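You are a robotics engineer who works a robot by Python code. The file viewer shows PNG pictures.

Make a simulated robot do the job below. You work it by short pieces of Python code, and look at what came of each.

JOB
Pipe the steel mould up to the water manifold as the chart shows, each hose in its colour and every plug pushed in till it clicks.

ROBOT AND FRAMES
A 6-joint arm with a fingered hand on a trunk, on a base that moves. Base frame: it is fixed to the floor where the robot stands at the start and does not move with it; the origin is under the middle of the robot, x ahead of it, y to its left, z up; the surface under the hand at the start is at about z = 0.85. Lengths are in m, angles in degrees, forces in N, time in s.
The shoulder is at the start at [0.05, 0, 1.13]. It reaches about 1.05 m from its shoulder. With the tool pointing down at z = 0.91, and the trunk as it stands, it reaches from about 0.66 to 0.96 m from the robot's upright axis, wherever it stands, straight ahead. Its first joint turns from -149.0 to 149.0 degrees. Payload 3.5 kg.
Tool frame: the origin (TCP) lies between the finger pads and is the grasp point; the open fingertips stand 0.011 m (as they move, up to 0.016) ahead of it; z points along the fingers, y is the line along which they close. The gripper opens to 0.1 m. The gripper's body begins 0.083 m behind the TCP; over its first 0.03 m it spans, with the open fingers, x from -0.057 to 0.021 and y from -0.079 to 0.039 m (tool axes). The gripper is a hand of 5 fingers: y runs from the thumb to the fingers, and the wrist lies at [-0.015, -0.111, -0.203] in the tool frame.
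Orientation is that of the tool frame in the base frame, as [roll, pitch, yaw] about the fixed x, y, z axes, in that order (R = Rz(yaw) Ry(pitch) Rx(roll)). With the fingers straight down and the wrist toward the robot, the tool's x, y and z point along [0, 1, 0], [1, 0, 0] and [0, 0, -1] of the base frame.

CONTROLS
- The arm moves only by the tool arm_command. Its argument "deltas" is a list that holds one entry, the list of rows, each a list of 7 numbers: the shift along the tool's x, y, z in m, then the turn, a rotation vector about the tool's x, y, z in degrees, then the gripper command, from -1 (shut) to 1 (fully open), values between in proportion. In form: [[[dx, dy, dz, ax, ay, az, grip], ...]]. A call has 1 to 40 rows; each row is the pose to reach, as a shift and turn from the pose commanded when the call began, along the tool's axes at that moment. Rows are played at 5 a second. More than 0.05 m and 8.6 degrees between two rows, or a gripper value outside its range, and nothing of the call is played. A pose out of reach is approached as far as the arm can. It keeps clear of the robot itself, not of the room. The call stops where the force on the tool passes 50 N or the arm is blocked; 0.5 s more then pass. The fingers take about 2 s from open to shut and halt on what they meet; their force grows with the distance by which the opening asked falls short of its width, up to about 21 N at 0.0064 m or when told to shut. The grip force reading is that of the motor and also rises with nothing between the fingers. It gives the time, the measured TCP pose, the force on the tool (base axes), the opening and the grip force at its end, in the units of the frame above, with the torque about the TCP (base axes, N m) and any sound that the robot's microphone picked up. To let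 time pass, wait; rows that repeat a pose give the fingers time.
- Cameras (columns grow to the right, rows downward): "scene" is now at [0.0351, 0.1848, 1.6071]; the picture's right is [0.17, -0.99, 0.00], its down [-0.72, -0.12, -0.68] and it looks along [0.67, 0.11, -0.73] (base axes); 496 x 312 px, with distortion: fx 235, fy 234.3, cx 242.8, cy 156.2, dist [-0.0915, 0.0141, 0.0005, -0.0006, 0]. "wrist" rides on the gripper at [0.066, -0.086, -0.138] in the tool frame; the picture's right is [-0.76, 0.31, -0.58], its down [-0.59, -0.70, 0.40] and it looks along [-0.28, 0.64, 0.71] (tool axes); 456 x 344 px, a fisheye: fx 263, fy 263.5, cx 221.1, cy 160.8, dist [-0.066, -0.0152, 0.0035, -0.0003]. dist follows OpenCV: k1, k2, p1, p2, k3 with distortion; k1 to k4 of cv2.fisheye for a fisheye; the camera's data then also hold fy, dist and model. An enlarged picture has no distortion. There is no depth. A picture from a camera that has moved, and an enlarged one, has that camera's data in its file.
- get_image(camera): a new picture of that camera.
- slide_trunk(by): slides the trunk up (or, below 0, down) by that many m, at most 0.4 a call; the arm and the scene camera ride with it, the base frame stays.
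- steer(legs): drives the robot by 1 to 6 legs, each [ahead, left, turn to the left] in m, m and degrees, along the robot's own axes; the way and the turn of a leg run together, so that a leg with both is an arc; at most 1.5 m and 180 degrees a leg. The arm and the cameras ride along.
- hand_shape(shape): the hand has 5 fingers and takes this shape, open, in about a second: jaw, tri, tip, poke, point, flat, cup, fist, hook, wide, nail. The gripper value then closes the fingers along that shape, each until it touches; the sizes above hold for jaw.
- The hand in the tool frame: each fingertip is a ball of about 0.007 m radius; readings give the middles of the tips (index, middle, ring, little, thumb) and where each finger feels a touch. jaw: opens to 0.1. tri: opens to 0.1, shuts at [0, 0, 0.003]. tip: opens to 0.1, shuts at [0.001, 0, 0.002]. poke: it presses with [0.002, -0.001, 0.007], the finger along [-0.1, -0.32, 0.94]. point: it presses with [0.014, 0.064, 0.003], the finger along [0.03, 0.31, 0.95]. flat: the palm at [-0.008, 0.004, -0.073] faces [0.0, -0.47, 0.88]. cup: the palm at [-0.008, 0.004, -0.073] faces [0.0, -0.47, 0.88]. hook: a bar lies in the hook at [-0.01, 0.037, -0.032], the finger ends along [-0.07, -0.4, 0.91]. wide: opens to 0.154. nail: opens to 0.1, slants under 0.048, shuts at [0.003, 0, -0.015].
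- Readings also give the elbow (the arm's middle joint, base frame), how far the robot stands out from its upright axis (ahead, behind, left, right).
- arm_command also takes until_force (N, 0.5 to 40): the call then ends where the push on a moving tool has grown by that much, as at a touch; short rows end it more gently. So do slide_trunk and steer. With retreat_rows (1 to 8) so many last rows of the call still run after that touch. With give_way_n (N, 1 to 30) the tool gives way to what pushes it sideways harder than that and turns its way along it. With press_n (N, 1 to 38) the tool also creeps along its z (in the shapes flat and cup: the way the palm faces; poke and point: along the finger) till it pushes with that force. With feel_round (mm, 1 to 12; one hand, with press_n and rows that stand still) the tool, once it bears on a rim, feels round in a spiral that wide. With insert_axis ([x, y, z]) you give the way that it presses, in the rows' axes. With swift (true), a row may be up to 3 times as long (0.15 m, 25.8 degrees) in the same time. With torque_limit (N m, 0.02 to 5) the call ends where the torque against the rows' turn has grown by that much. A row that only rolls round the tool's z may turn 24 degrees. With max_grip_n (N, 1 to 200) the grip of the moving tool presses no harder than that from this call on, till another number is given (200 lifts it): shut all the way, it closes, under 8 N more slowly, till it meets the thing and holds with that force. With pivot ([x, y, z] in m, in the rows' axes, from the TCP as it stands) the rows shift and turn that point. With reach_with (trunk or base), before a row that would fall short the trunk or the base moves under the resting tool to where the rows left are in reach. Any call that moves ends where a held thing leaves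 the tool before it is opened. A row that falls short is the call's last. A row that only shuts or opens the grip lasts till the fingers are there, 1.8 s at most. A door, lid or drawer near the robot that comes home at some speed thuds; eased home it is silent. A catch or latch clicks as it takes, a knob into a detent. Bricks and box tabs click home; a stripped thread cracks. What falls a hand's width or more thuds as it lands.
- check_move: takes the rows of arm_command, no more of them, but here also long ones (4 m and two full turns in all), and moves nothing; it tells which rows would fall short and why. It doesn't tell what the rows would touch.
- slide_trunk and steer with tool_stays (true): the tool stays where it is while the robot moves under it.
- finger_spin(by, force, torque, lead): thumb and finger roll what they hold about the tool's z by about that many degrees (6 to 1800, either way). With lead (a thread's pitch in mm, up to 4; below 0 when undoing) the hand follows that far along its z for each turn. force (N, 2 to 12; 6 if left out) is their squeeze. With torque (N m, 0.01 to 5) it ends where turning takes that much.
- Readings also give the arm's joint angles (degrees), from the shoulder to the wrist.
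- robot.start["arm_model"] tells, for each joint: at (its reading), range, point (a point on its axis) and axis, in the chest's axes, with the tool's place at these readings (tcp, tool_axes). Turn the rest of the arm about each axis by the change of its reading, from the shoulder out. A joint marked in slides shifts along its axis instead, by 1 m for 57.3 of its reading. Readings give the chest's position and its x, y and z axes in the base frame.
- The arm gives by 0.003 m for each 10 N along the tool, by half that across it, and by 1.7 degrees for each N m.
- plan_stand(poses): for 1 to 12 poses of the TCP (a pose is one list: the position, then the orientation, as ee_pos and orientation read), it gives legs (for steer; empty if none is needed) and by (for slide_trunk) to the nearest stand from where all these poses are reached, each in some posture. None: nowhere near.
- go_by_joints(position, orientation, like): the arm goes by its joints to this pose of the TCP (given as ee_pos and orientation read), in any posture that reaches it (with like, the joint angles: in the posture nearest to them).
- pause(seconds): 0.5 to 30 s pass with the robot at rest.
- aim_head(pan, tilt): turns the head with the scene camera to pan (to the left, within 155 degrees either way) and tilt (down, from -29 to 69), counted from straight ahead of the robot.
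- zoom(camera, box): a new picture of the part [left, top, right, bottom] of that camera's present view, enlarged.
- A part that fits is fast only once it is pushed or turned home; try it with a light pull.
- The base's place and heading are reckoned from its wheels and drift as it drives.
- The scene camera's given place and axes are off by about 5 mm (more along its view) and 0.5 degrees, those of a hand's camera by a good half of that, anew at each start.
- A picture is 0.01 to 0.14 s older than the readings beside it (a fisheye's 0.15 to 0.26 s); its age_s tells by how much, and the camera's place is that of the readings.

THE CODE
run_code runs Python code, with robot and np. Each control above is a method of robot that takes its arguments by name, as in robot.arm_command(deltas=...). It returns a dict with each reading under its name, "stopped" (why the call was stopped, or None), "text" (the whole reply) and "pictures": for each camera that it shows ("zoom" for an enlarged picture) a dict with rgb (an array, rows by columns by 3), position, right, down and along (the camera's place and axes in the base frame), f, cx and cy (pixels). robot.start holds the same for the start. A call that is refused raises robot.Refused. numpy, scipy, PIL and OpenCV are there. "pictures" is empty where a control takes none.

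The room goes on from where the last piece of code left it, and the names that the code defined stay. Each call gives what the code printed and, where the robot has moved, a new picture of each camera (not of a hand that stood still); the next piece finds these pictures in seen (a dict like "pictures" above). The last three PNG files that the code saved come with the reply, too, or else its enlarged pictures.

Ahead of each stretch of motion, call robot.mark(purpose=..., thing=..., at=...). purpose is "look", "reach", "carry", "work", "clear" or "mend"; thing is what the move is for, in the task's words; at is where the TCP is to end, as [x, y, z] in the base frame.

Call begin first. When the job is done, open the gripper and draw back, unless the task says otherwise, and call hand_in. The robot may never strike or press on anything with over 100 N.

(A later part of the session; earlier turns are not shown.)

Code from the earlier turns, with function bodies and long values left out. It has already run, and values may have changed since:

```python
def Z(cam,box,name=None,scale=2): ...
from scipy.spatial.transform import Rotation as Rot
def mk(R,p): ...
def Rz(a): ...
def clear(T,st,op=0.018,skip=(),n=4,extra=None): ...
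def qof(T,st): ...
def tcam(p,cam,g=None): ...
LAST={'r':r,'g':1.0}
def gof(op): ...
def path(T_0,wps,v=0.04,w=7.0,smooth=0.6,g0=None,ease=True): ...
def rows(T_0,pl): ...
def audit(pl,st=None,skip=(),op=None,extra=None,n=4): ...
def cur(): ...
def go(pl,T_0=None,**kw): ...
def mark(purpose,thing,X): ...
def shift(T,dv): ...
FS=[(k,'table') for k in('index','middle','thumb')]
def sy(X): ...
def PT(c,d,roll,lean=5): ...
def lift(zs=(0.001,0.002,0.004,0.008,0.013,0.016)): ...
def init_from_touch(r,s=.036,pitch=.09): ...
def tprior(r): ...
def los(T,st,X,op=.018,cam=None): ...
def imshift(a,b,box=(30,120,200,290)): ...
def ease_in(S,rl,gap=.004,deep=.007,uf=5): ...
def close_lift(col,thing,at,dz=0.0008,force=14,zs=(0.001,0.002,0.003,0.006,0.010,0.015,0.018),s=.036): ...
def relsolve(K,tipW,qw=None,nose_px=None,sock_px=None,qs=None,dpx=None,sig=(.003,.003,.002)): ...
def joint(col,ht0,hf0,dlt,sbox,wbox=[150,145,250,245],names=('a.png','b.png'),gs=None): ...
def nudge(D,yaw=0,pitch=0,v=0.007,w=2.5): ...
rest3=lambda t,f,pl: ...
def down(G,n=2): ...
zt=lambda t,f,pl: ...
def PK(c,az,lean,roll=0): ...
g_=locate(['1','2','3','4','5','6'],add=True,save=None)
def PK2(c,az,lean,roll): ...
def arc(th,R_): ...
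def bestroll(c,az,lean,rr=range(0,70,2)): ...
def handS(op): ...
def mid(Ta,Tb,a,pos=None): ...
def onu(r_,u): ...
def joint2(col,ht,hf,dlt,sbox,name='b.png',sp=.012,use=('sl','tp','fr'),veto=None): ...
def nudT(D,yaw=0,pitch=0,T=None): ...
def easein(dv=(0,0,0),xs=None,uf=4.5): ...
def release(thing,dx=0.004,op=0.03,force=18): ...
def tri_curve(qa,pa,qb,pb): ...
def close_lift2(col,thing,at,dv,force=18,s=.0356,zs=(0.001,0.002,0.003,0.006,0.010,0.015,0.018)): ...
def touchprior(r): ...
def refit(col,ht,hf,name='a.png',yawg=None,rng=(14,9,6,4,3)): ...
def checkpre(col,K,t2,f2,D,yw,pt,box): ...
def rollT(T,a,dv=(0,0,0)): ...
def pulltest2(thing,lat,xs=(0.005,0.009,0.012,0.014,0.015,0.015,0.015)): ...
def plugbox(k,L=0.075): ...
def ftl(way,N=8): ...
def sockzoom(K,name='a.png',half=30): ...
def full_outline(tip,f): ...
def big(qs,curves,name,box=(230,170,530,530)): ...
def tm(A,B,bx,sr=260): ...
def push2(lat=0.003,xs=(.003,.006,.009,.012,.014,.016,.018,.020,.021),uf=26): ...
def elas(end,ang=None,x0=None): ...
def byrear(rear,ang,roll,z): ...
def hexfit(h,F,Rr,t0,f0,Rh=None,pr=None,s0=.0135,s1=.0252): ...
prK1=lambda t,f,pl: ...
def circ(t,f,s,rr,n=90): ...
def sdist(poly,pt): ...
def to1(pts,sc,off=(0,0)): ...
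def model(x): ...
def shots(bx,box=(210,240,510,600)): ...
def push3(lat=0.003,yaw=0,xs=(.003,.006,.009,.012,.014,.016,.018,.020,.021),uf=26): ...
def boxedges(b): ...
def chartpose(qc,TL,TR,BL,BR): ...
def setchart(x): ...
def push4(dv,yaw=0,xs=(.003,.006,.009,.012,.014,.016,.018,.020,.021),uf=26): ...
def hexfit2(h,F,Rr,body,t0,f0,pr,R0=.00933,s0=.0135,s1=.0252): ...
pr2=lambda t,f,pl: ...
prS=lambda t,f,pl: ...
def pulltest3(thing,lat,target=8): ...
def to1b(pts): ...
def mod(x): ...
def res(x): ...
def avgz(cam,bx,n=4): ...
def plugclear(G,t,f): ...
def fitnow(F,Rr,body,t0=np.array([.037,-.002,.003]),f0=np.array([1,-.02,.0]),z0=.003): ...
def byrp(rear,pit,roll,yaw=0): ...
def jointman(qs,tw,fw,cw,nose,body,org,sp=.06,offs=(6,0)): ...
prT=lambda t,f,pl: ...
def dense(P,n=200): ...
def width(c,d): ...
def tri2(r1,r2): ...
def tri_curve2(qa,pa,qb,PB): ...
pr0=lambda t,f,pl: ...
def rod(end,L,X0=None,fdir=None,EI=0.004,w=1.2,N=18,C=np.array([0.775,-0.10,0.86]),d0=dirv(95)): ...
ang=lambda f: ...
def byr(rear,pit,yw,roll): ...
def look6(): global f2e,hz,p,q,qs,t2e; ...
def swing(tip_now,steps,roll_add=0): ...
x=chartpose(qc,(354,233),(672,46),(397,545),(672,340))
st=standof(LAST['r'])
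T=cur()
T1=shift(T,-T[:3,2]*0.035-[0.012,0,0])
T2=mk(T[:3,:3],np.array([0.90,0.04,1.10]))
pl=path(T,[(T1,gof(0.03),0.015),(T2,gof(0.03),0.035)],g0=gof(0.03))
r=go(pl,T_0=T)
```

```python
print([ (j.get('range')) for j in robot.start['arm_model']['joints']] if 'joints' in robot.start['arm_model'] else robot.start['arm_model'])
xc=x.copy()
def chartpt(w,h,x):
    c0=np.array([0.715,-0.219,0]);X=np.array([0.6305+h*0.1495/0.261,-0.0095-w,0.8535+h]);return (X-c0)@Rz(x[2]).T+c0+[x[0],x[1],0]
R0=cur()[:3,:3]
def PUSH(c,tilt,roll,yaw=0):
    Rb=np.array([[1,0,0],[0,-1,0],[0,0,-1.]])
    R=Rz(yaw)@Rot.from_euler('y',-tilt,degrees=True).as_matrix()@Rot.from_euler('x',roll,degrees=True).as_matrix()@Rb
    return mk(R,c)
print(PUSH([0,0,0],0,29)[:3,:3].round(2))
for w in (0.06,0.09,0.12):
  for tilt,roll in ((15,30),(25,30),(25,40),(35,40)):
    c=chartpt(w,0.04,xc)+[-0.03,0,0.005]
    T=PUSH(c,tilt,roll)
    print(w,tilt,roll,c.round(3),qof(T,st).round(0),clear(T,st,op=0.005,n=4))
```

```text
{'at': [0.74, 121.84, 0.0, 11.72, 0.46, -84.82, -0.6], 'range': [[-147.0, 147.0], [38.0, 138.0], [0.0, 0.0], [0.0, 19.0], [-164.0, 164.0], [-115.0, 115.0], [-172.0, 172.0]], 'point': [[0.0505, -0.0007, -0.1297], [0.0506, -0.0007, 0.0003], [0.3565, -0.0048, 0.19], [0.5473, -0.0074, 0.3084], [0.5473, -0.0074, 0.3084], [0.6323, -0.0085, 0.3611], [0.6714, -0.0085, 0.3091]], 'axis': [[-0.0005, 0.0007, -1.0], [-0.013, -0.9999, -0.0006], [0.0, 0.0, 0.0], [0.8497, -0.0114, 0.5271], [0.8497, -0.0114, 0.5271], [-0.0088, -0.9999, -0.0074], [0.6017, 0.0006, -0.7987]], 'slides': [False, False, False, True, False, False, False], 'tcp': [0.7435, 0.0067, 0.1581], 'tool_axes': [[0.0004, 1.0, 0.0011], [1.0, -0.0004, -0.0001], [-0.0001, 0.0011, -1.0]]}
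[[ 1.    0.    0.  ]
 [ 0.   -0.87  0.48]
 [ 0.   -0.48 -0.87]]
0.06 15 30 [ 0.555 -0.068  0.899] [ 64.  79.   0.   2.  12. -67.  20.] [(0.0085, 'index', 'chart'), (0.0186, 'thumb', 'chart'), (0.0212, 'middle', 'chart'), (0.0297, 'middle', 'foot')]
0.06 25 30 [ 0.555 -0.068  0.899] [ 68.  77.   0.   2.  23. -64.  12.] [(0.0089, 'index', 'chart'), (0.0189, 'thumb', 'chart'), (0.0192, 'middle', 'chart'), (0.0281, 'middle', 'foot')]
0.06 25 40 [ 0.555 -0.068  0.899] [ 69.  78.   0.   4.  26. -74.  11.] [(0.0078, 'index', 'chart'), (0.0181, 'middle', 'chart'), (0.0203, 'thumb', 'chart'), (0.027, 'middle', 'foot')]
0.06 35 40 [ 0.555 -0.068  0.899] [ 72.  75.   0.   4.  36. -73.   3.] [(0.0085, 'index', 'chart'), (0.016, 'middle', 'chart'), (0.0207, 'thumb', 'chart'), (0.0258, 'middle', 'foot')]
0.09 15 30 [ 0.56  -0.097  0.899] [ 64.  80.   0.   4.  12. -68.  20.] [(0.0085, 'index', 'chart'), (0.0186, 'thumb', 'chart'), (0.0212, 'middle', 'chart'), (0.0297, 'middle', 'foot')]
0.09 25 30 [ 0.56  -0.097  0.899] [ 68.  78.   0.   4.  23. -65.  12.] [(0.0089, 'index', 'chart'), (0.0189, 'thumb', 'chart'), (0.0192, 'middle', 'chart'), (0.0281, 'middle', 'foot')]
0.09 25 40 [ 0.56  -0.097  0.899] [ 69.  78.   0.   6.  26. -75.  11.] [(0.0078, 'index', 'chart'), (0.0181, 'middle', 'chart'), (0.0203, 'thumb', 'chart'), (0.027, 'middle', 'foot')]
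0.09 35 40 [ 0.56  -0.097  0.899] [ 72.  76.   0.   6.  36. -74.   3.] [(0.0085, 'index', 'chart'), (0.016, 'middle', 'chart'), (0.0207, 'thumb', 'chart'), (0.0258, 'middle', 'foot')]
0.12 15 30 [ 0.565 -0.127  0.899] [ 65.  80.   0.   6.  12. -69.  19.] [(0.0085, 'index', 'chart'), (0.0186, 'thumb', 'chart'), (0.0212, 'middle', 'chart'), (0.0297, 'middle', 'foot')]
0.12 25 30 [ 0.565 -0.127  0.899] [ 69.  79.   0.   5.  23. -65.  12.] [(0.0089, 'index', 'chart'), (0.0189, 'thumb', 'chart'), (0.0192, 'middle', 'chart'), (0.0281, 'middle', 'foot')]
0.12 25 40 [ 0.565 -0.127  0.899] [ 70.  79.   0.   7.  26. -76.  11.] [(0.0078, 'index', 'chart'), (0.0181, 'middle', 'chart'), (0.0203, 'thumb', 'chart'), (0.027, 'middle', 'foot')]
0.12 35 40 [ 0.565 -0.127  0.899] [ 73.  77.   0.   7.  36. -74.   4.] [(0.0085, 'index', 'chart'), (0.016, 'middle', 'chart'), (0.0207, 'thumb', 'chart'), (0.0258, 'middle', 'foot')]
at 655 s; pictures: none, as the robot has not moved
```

```python
T=cur()
A=PUSH(np.array([0.82,0.0,1.17]),2,30);B=PUSH(np.array([0.70,-0.08,1.175]),5,30)
pl=path(T,[(A,gof(0.015),0.04),(B,gof(0.004),0.04)],g0=gof(0.03))
audit(pl,skip=FS,n=6)
Cc=PUSH(np.array([0.625,-0.097,1.12]),10,30);D=PUSH(np.array([0.553,-0.097,0.90]),18,30)
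audit(path(B,[(Cc,gof(0.004)),(D,gof(0.004))],g0=gof(0.004)),skip=FS,n=6)
```

```text
9 rows; clear [(0.0371, 6, ('middle', 'chart')), (0.0385, 7, ('index', 'chart')), (0.0541, 7, ('thumb', 'chart')), (0.069, 5, ('ring', 'chart')), (0.0782, 5, ('little', 'chart')), (0.0998, 8, ('middle', 'prop0'))]
 qmin [ 28. 100.   0.  10.  -6. -99.  39.] qmax [ 48. 107.   0.  13.  -0. -94.  59.] maxstep [3. 2. 0. 1. 1. 2. 3.]
11 rows; clear [(0.0137, 10, ('index', 'chart')), (0.0195, 5, ('index', 'prop0')), (0.0224, 5, ('thumb', 'prop0')), (0.0256, 10, ('middle', 'chart')), (0.027, 10, ('thumb', 'chart')), (0.0295, 4, ('middle', 'prop0'))]
 qmin [ 49.  79.   0.   4.   0. -98.  17.] qmax [ 66. 107.   0.   9.  15. -67.  38.] maxstep [3. 4. 0. 1. 2. 4. 3.]
at 655 s; pictures: none, as the robot has not moved
```

```python
mark('reach','chart (shifted by the hoses), to slide it back',D[:3,3])
r=go(pl,T_0=T)
c=Z('scene',[225,65,375,175],'a.png')
```

```text
tcp [ 0.7032 -0.0794  1.1772] F [-0.4  0.   0.8] {'stopped': None, 'clock': 658.2, 'torque': [-0.03, -0.01, 0.0], 'opening': 0.005, 'gripper_force': 0.1, "joints allow a turn about the tool's z of": [30.0, -90.0]} q [47.6, 107.1, 0.0, 9.8, -0.8, -98.6, 38.7] chestz 1.2141
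  tips [[0.0088, 0.0092, 0.0027], [-0.0095, 0.0084, 0.0036], [0.0, -0.0107, 0.0027]]
at 658 s; pictures: scene, wrist, a.png
```

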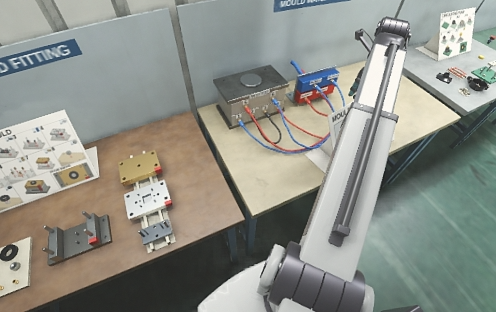

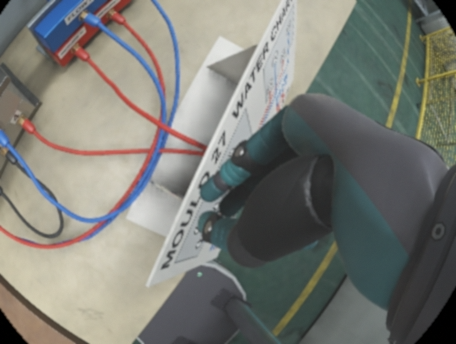

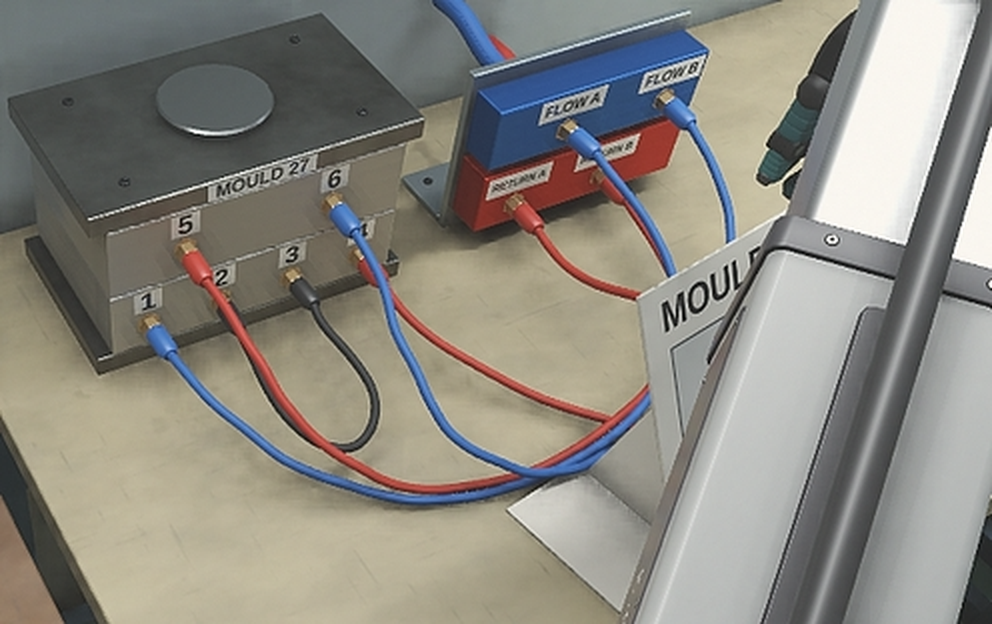

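```python
w=Z('wrist',[70,70,250,260],'a.png')
w2=Z('wrist',[20,0,200,130],'b.png')
c=Z('scene',[285,120,335,160],'c.png')
```

```text
at 658 s; pictures: a.png, b.png, c.png
```

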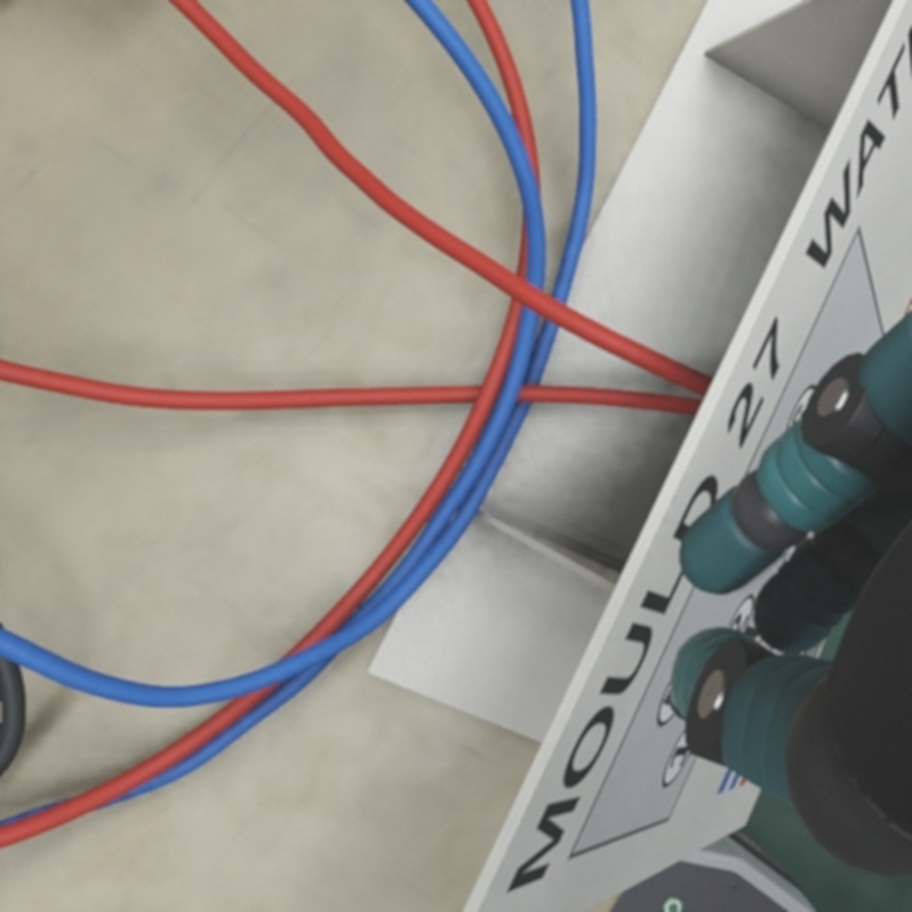

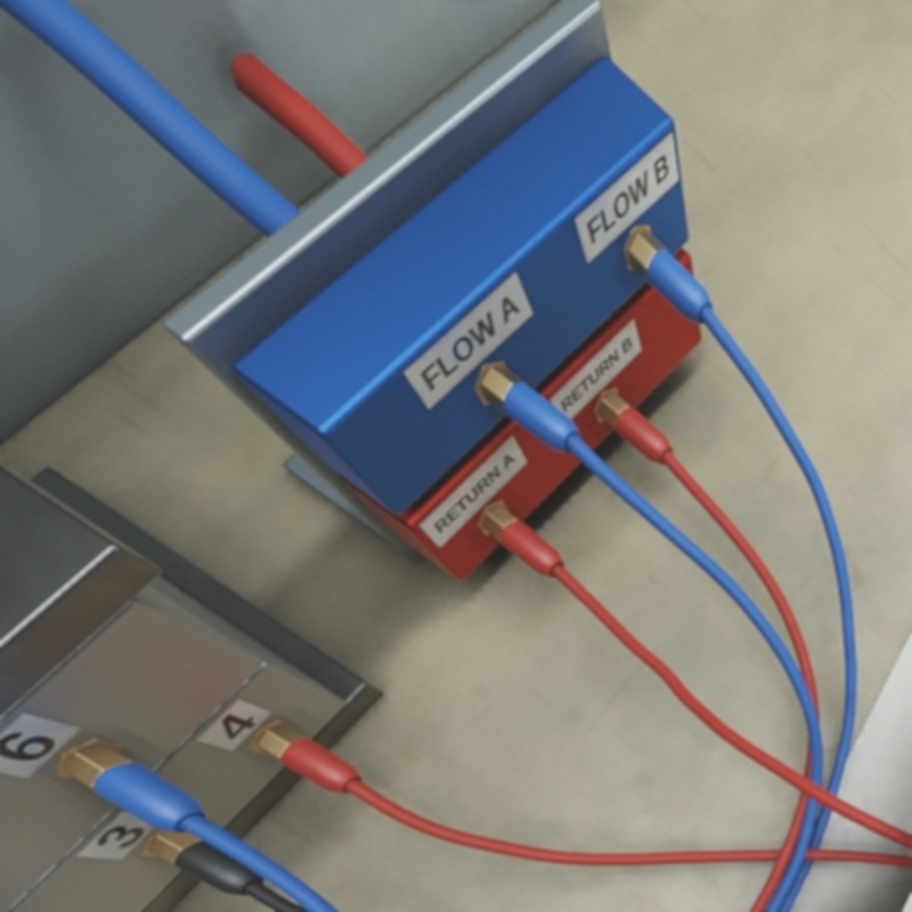

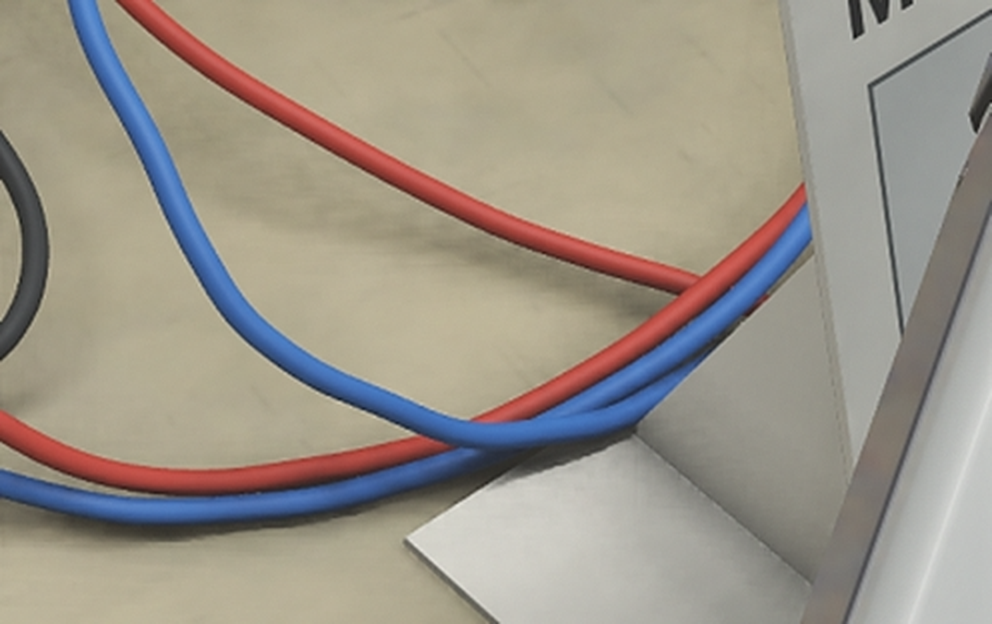

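```python
T=cur()
c=chartpt(0.11,0.04,xc);c0_=chartpt(0.11,0.04,[0,0,0]);print(c,c0_)
D=PUSH(c+[-0.034,0,0.005],18,30);Cc=PUSH(np.array([0.628,-0.11,1.12]),10,30)
print(clear(D,st,op=0.005,n=3))
pl=path(T,[(Cc,gof(0.004)),(D,gof(0.004))],g0=gof(0.004))
audit(pl,skip=FS,n=6)
setchart([0,0,0]);E=shift(D,[0.014+0.058,0,0]);print(clear(E,st,op=0.005,n=6),qof(E,st).round(0));setchart(xc)
```

```text
[ 0.5936 -0.1169  0.8935] [ 0.6534 -0.1195  0.8935]
[(0.012, 'index', 'chart'), (0.0221, 'thumb', 'chart'), (0.024, 'middle', 'chart')]
11 rows; clear [(0.0104, 10, ('index', 'chart')), (0.0194, 5, ('thumb', 'prop0')), (0.0224, 10, ('middle', 'chart')), (0.0237, 10, ('thumb', 'chart')), (0.0279, 10, ('middle', 'foot')), (0.0286, 5, ('index', 'prop0'))]
 qmin [ 48.  80.   0.   5.  -0. -98.  17.] qmax [ 66. 107.   0.   9.  15. -67.  38.] maxstep [3. 4. 0. 1. 2. 4. 3.]
[(0.0007, 'index', 'chart'), (0.0129, 'middle', 'chart'), (0.0135, 'thumb', 'chart'), (0.027, 'middle', 'foot'), (0.0302, 'middle', 'table'), (0.0323, 'index', 'foot')] [ 60.  80.   0.   7.  14. -66.  24.]
at 658 s; pictures: none, as the robot has not moved
```

```python
r=go(pl,T_0=T)
if not r['stopped']:
    T=LAST['cmd'];E=shift(D,[0.014+0.056,0,0])
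    mark('work','chart, slide it back to where it stood',E[:3,3])
    pl2=path(T,[(E,gof(0.004),0.005)],g0=gof(0.004));pl2+= [pl2[-1]]*2
    r=go(pl2,T_0=T,until_force=7)
    print(r.get('mean force'),r.get('heard'))
c=Z('scene',[225,65,395,195],'a.png')
```

```text
tcp [ 0.5588 -0.1193  0.8951] F [0.4 1.1 0. ] {'stopped': None, 'clock': 660.9, 'torque': [-0.03, -0.02, 0.01], 'opening': 0.0051, 'gripper_force': 0.1, "joints allow a turn about the tool's z of": [90.0, -70.0]} q [66.2, 79.6, 0.0, 5.1, 15.4, -67.5, 17.0] chestz 1.2141
  tips [[0.0088, 0.0092, 0.0027], [-0.0095, 0.0084, 0.0036], [0.0, -0.0107, 0.0027]]
tcp [ 0.6305 -0.1184  0.8965] F [-0.4  0.   0. ] {'stopped': None, 'clock': 665.0, 'mean force': [-3.68, -0.83, 1.49], 'torque': [0.0, 0.01, -0.01], 'opening': 0.0085, 'gripper_force': 0.0, 'touch': [[0.0134, 0.0057, 0.0085], None, None, None, None], "joints allow a turn about the tool's z of": [90.0, -80.0]} q [59.7, 80.1, 0.0, 6.6, 14.0, -66.1, 23.8] chestz 1.2141
  tips [[0.0073, 0.005, 0.001], [-0.0095, 0.0084, 0.0036], [0.0, -0.0107, 0.0027]]
[-3.68, -0.83, 1.49] None
at 665 s; pictures: scene, wrist, a.png
```

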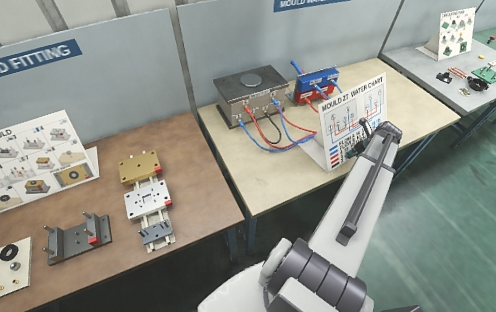

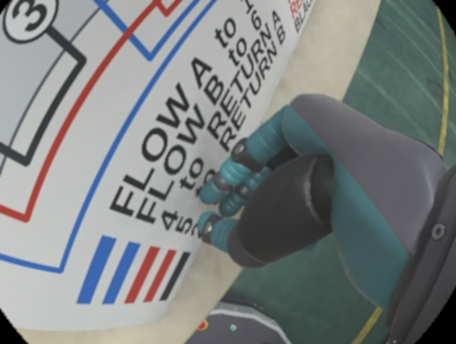

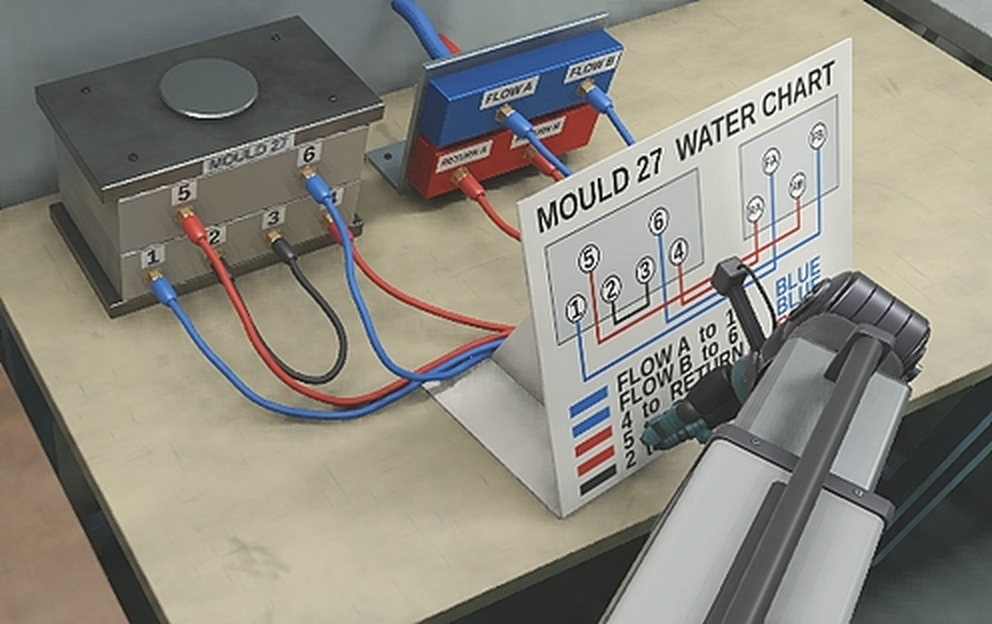

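```python
qc=tcam(c,'s',g_)
x=chartpose(qc,(516,202),(852,37),(561,517),None)
```

```text
centre shift [0.0118 0.0136] turn 7.9 res [ 0.5  0.1 -0.2  0.3 -0.3 -0.2]
corners [[0.762, 0.012, 1.115], [0.82, -0.404, 1.115], [0.614, -0.009, 0.854], [0.672, -0.425, 0.854]] corner shifts [0.027 0.047 0.016 0.042]
at 665 s; pictures: none, as the robot has not moved
```

```python
setchart(x);T=cur()
W1=shift(T,[-0.035,0,0.012]);W2=PUSH(np.array([0.50,-0.15,1.10]),10,30)
pl=path(T,[(W1,gof(0.008),0.015),(W2,1.0,0.04)],g0=gof(0.004))
audit(pl,skip=FS,n=6);print(clear(W2,st,op=0.1,n=3))
print(robot.check_move(deltas=[rows(T,pl)])['text'])
```

```text
10 rows; clear [(0.0024, 0, ('index', 'chart')), (0.0144, 0, ('middle', 'chart')), (0.0168, 0, ('thumb', 'chart')), (0.0238, 0, ('middle', 'foot')), (0.0282, 0, ('index', 'foot')), (0.0409, 0, ('thumb', 'foot'))]
 qmin [ 60.  80.   0.   5.   7. -91.  18.] qmax [ 70. 101.   0.   6.  14. -66.  24.] maxstep [1. 4. 0. 0. 1. 4. 1.]
[(0.198, 'index', 'prop0'), (0.2025, 'thumb', 'prop0'), (0.2067, 'index', 'chart')]
every row is in reach
fingertips at the last pose, as now bent (base frame): [[0.519, -0.113, 1.1], [0.503, -0.116, 1.092], [0.48, -0.117, 1.141], [0.47, -0.123, 1.146], [0.509, -0.1, 1.104]]
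at 665 s; pictures: scene, wrist
```

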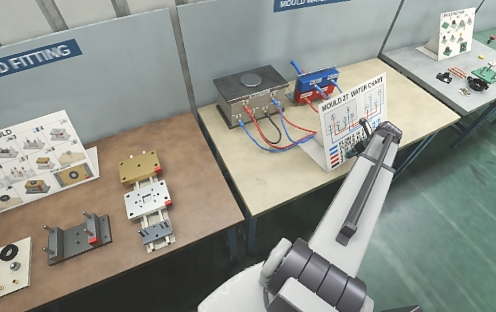

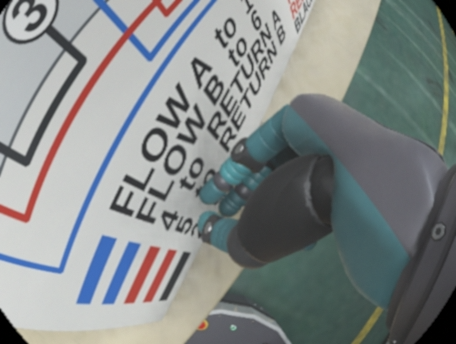

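```python
mark('clear','chart',W2[:3,3])
r=go(pl,T_0=T,max_grip_n=200);print(r.get('heard'))
c=Z('scene',[225,65,395,195],'a.png');qc=tcam(c,'s',g_)
m=Z('scene',[228,92,288,134],'b.png')
n_=Z('scene',[290,68,345,108],'c.png')
```

```text
tcp [ 0.4991 -0.1493  1.1031] F [-0.3  0.  -0.8] {'stopped': None, 'clock': 667.4, 'torque': [-0.02, 0.0, 0.01], 'opening': 0.0551, 'gripper_force': 0.1, "joints allow a turn about the tool's z of": [60.0, -70.0]} q [69.8, 101.1, 0.0, 6.2, 7.4, -91.4, 17.9] chestz 1.2148
  tips [[0.0086, 0.0358, 0.0044], [-0.009, 0.034, 0.0035], [0.0002, -0.0357, 0.0026]]
None
at 668 s; pictures: scene, wrist, a.png, b.png, c.png
```

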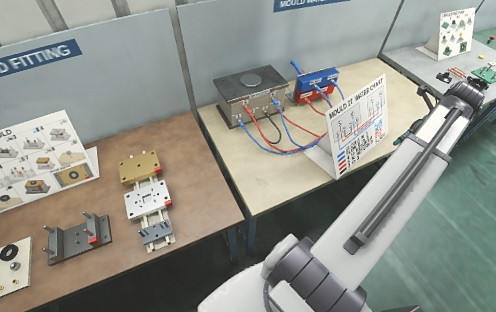

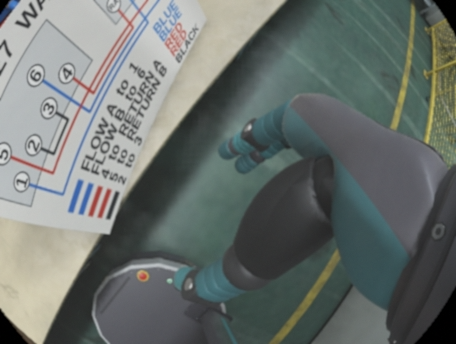

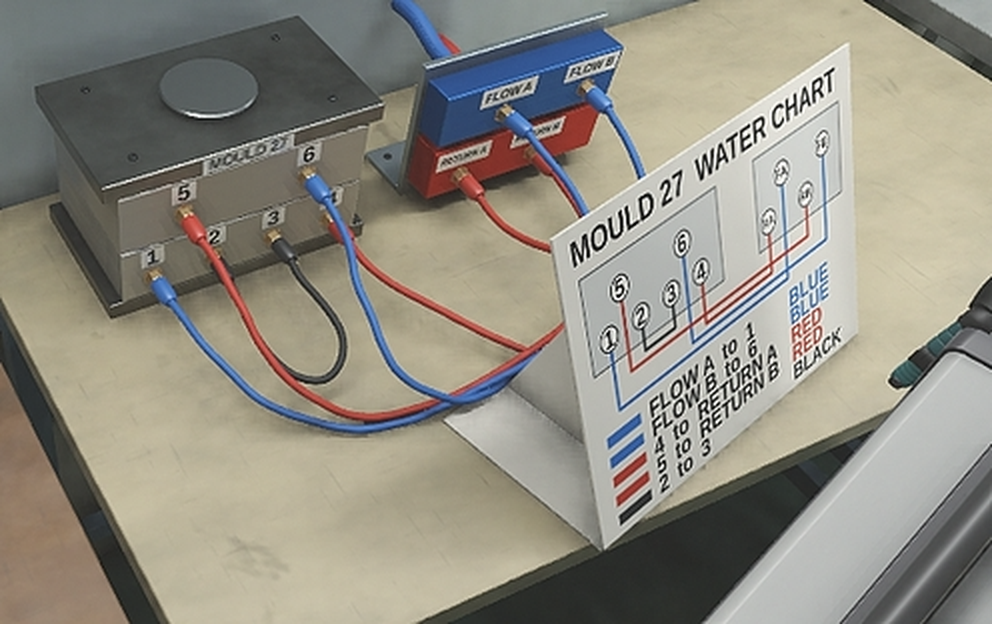

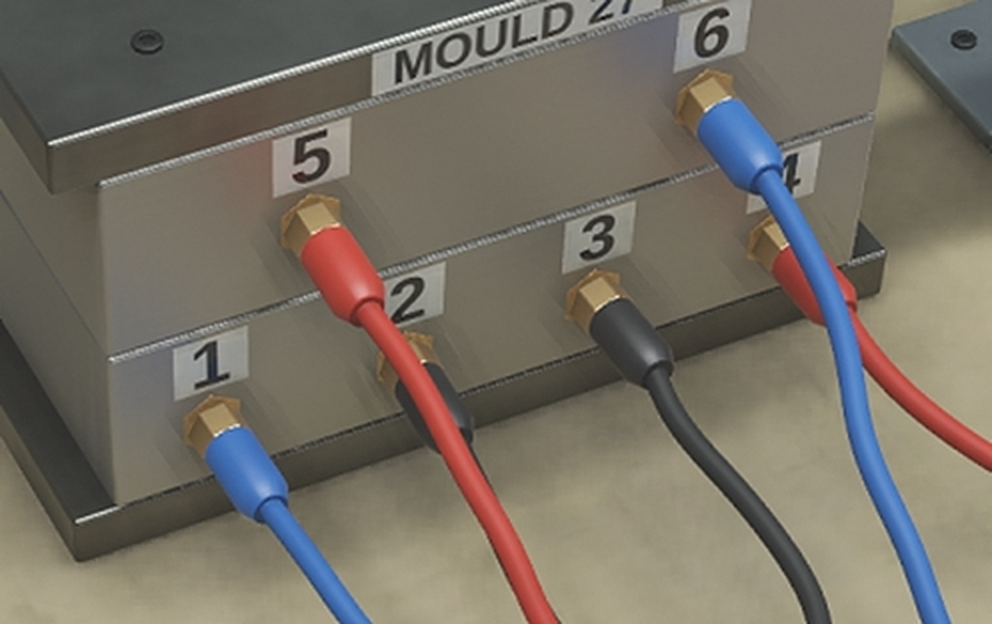

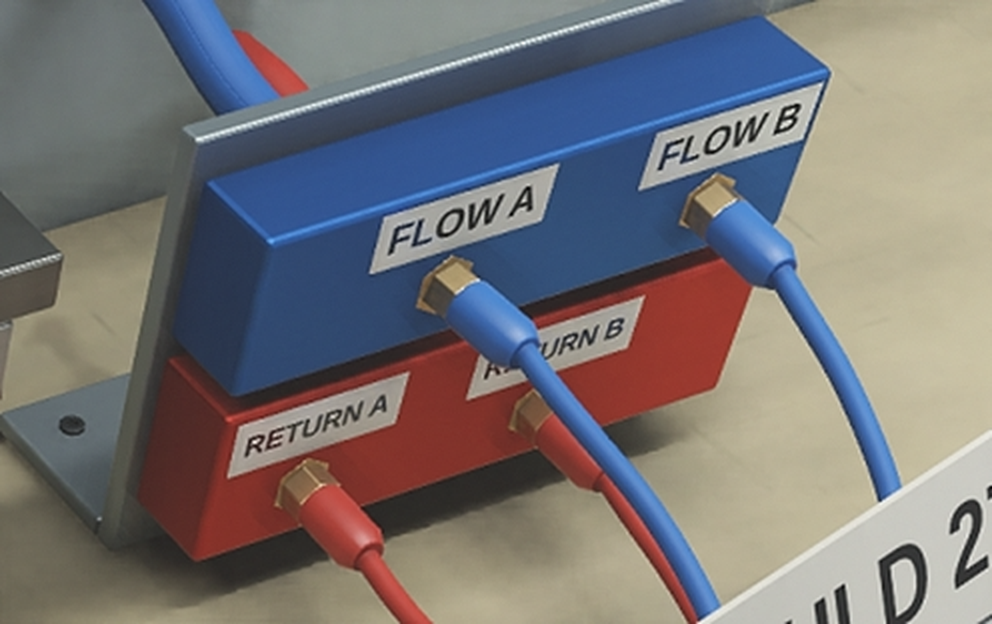

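```python
x=chartpose(qc,(551,240),(848,42),(603,550),(857,338));setchart(x)
c0=np.array([0.715,-0.219,0])
for nm,X in dict(front_mid=[0.6305,-0.219,0],foot_mid=[0.726,-0.219,0],panel_mid=[0.705,-0.219,0],top_mid=[0.78,-0.219,0],rear_mid=[0.82,-0.219,0]).items():
    X=np.array(X);print(nm,((X-c0)@Rz(x[2]).T+c0+[x[0],x[1],0]-X)[:2].round(3),np.linalg.norm(((X-c0)@Rz(x[2]).T+c0+[x[0],x[1],0]-X)).round(3))
```

```text
centre shift [-0.0148  0.014 ] turn 13.5 res [-0.3  0.4  1.4  2.3 -0.6  0.5 -0.5 -3.4]
corners [[0.714, 0.014, 1.114], [0.812, -0.394, 1.115], [0.569, -0.021, 0.854], [0.667, -0.429, 0.854]] corner shifts [0.07  0.048 0.062 0.036]
front_mid [-0.013 -0.006] 0.014
foot_mid [-0.015  0.017] 0.022
panel_mid [-0.015  0.012] 0.019
top_mid [-0.017  0.029] 0.034
rear_mid [-0.018  0.038] 0.042
at 668 s; pictures: none, as the robot has not moved
```

```python
import cv2
g1=cv2.cvtColor(np.asarray(c['rgb']).astype(np.uint8),cv2.COLOR_RGB2GRAY)
r=robot.pause(seconds=12);LAST['r']=r;print(r['opening'],r.get('heard'),r['clock'])
c2=Z('scene',[225,65,395,195],'a.png');qc=tcam(c2,'s',g_)
g2=cv2.cvtColor(np.asarray(c2['rgb']).astype(np.uint8),cv2.COLOR_RGB2GRAY)
p0=np.array([[551,240],[848,42],[603,550],[630,460],[445,421],[153,258]],np.float32)/2
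p1,ok,err=cv2.calcOpticalFlowPyrLK(g1,g2,p0.reshape(-1,1,2),None,winSize=(17,17),maxLevel=2)
print(((p1.reshape(-1,2)-p0)*2).round(1))
x2=chartpose(qc,*[tuple(a*2) for a in p1.reshape(-1,2)[:3]],None)
```

```text
0.0999 None 680.0
[[-0.   0. ]
 [-0.1  0. ]
 [-0.   0. ]
 [-0.  -0. ]
 [ 0.  -0. ]
 [ 0.   0.1]]
centre shift [-0.0135  0.0134] turn 13.7 res [ 0.1 -0.1 -0.3  1.   0.2 -0.4]
corners [[0.715, 0.014, 1.114], [0.814, -0.394, 1.115], [0.57, -0.022, 0.854], [0.669, -0.43, 0.854]] corner shifts [0.069 0.049 0.062 0.039]
at 680 s; pictures: scene, wrist, a.png
```

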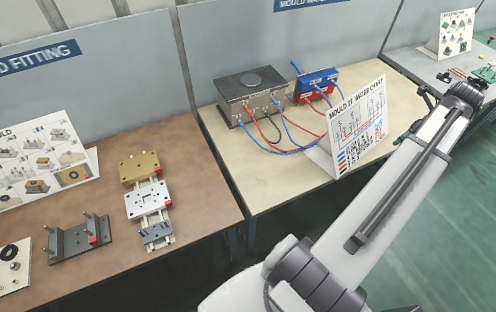

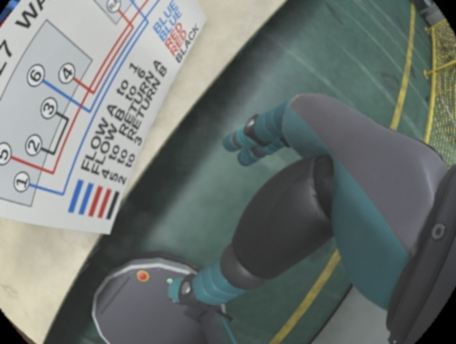

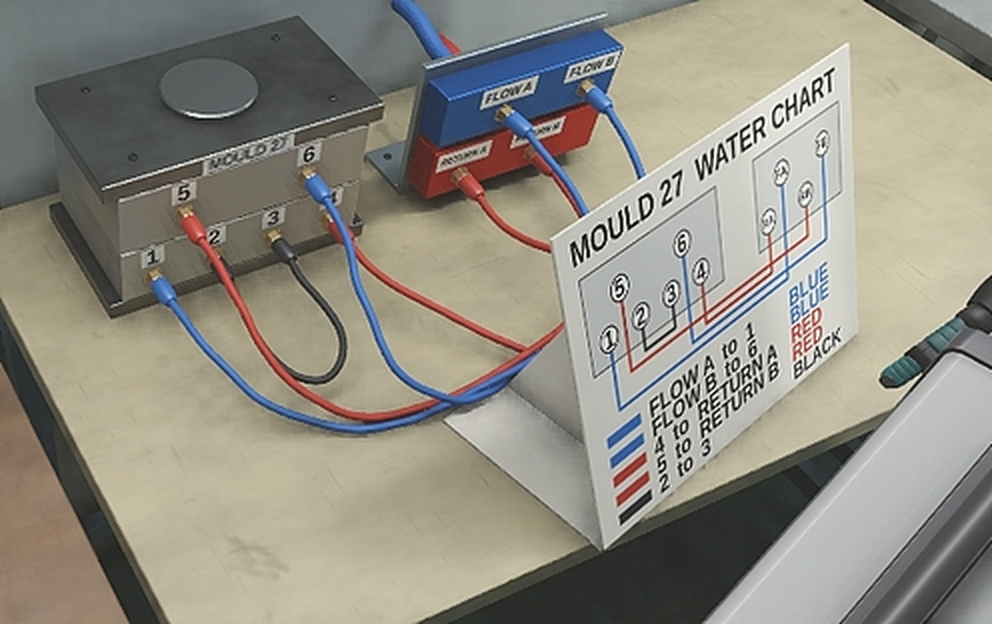

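Request:
hand_in()

```text
Handed in.
```

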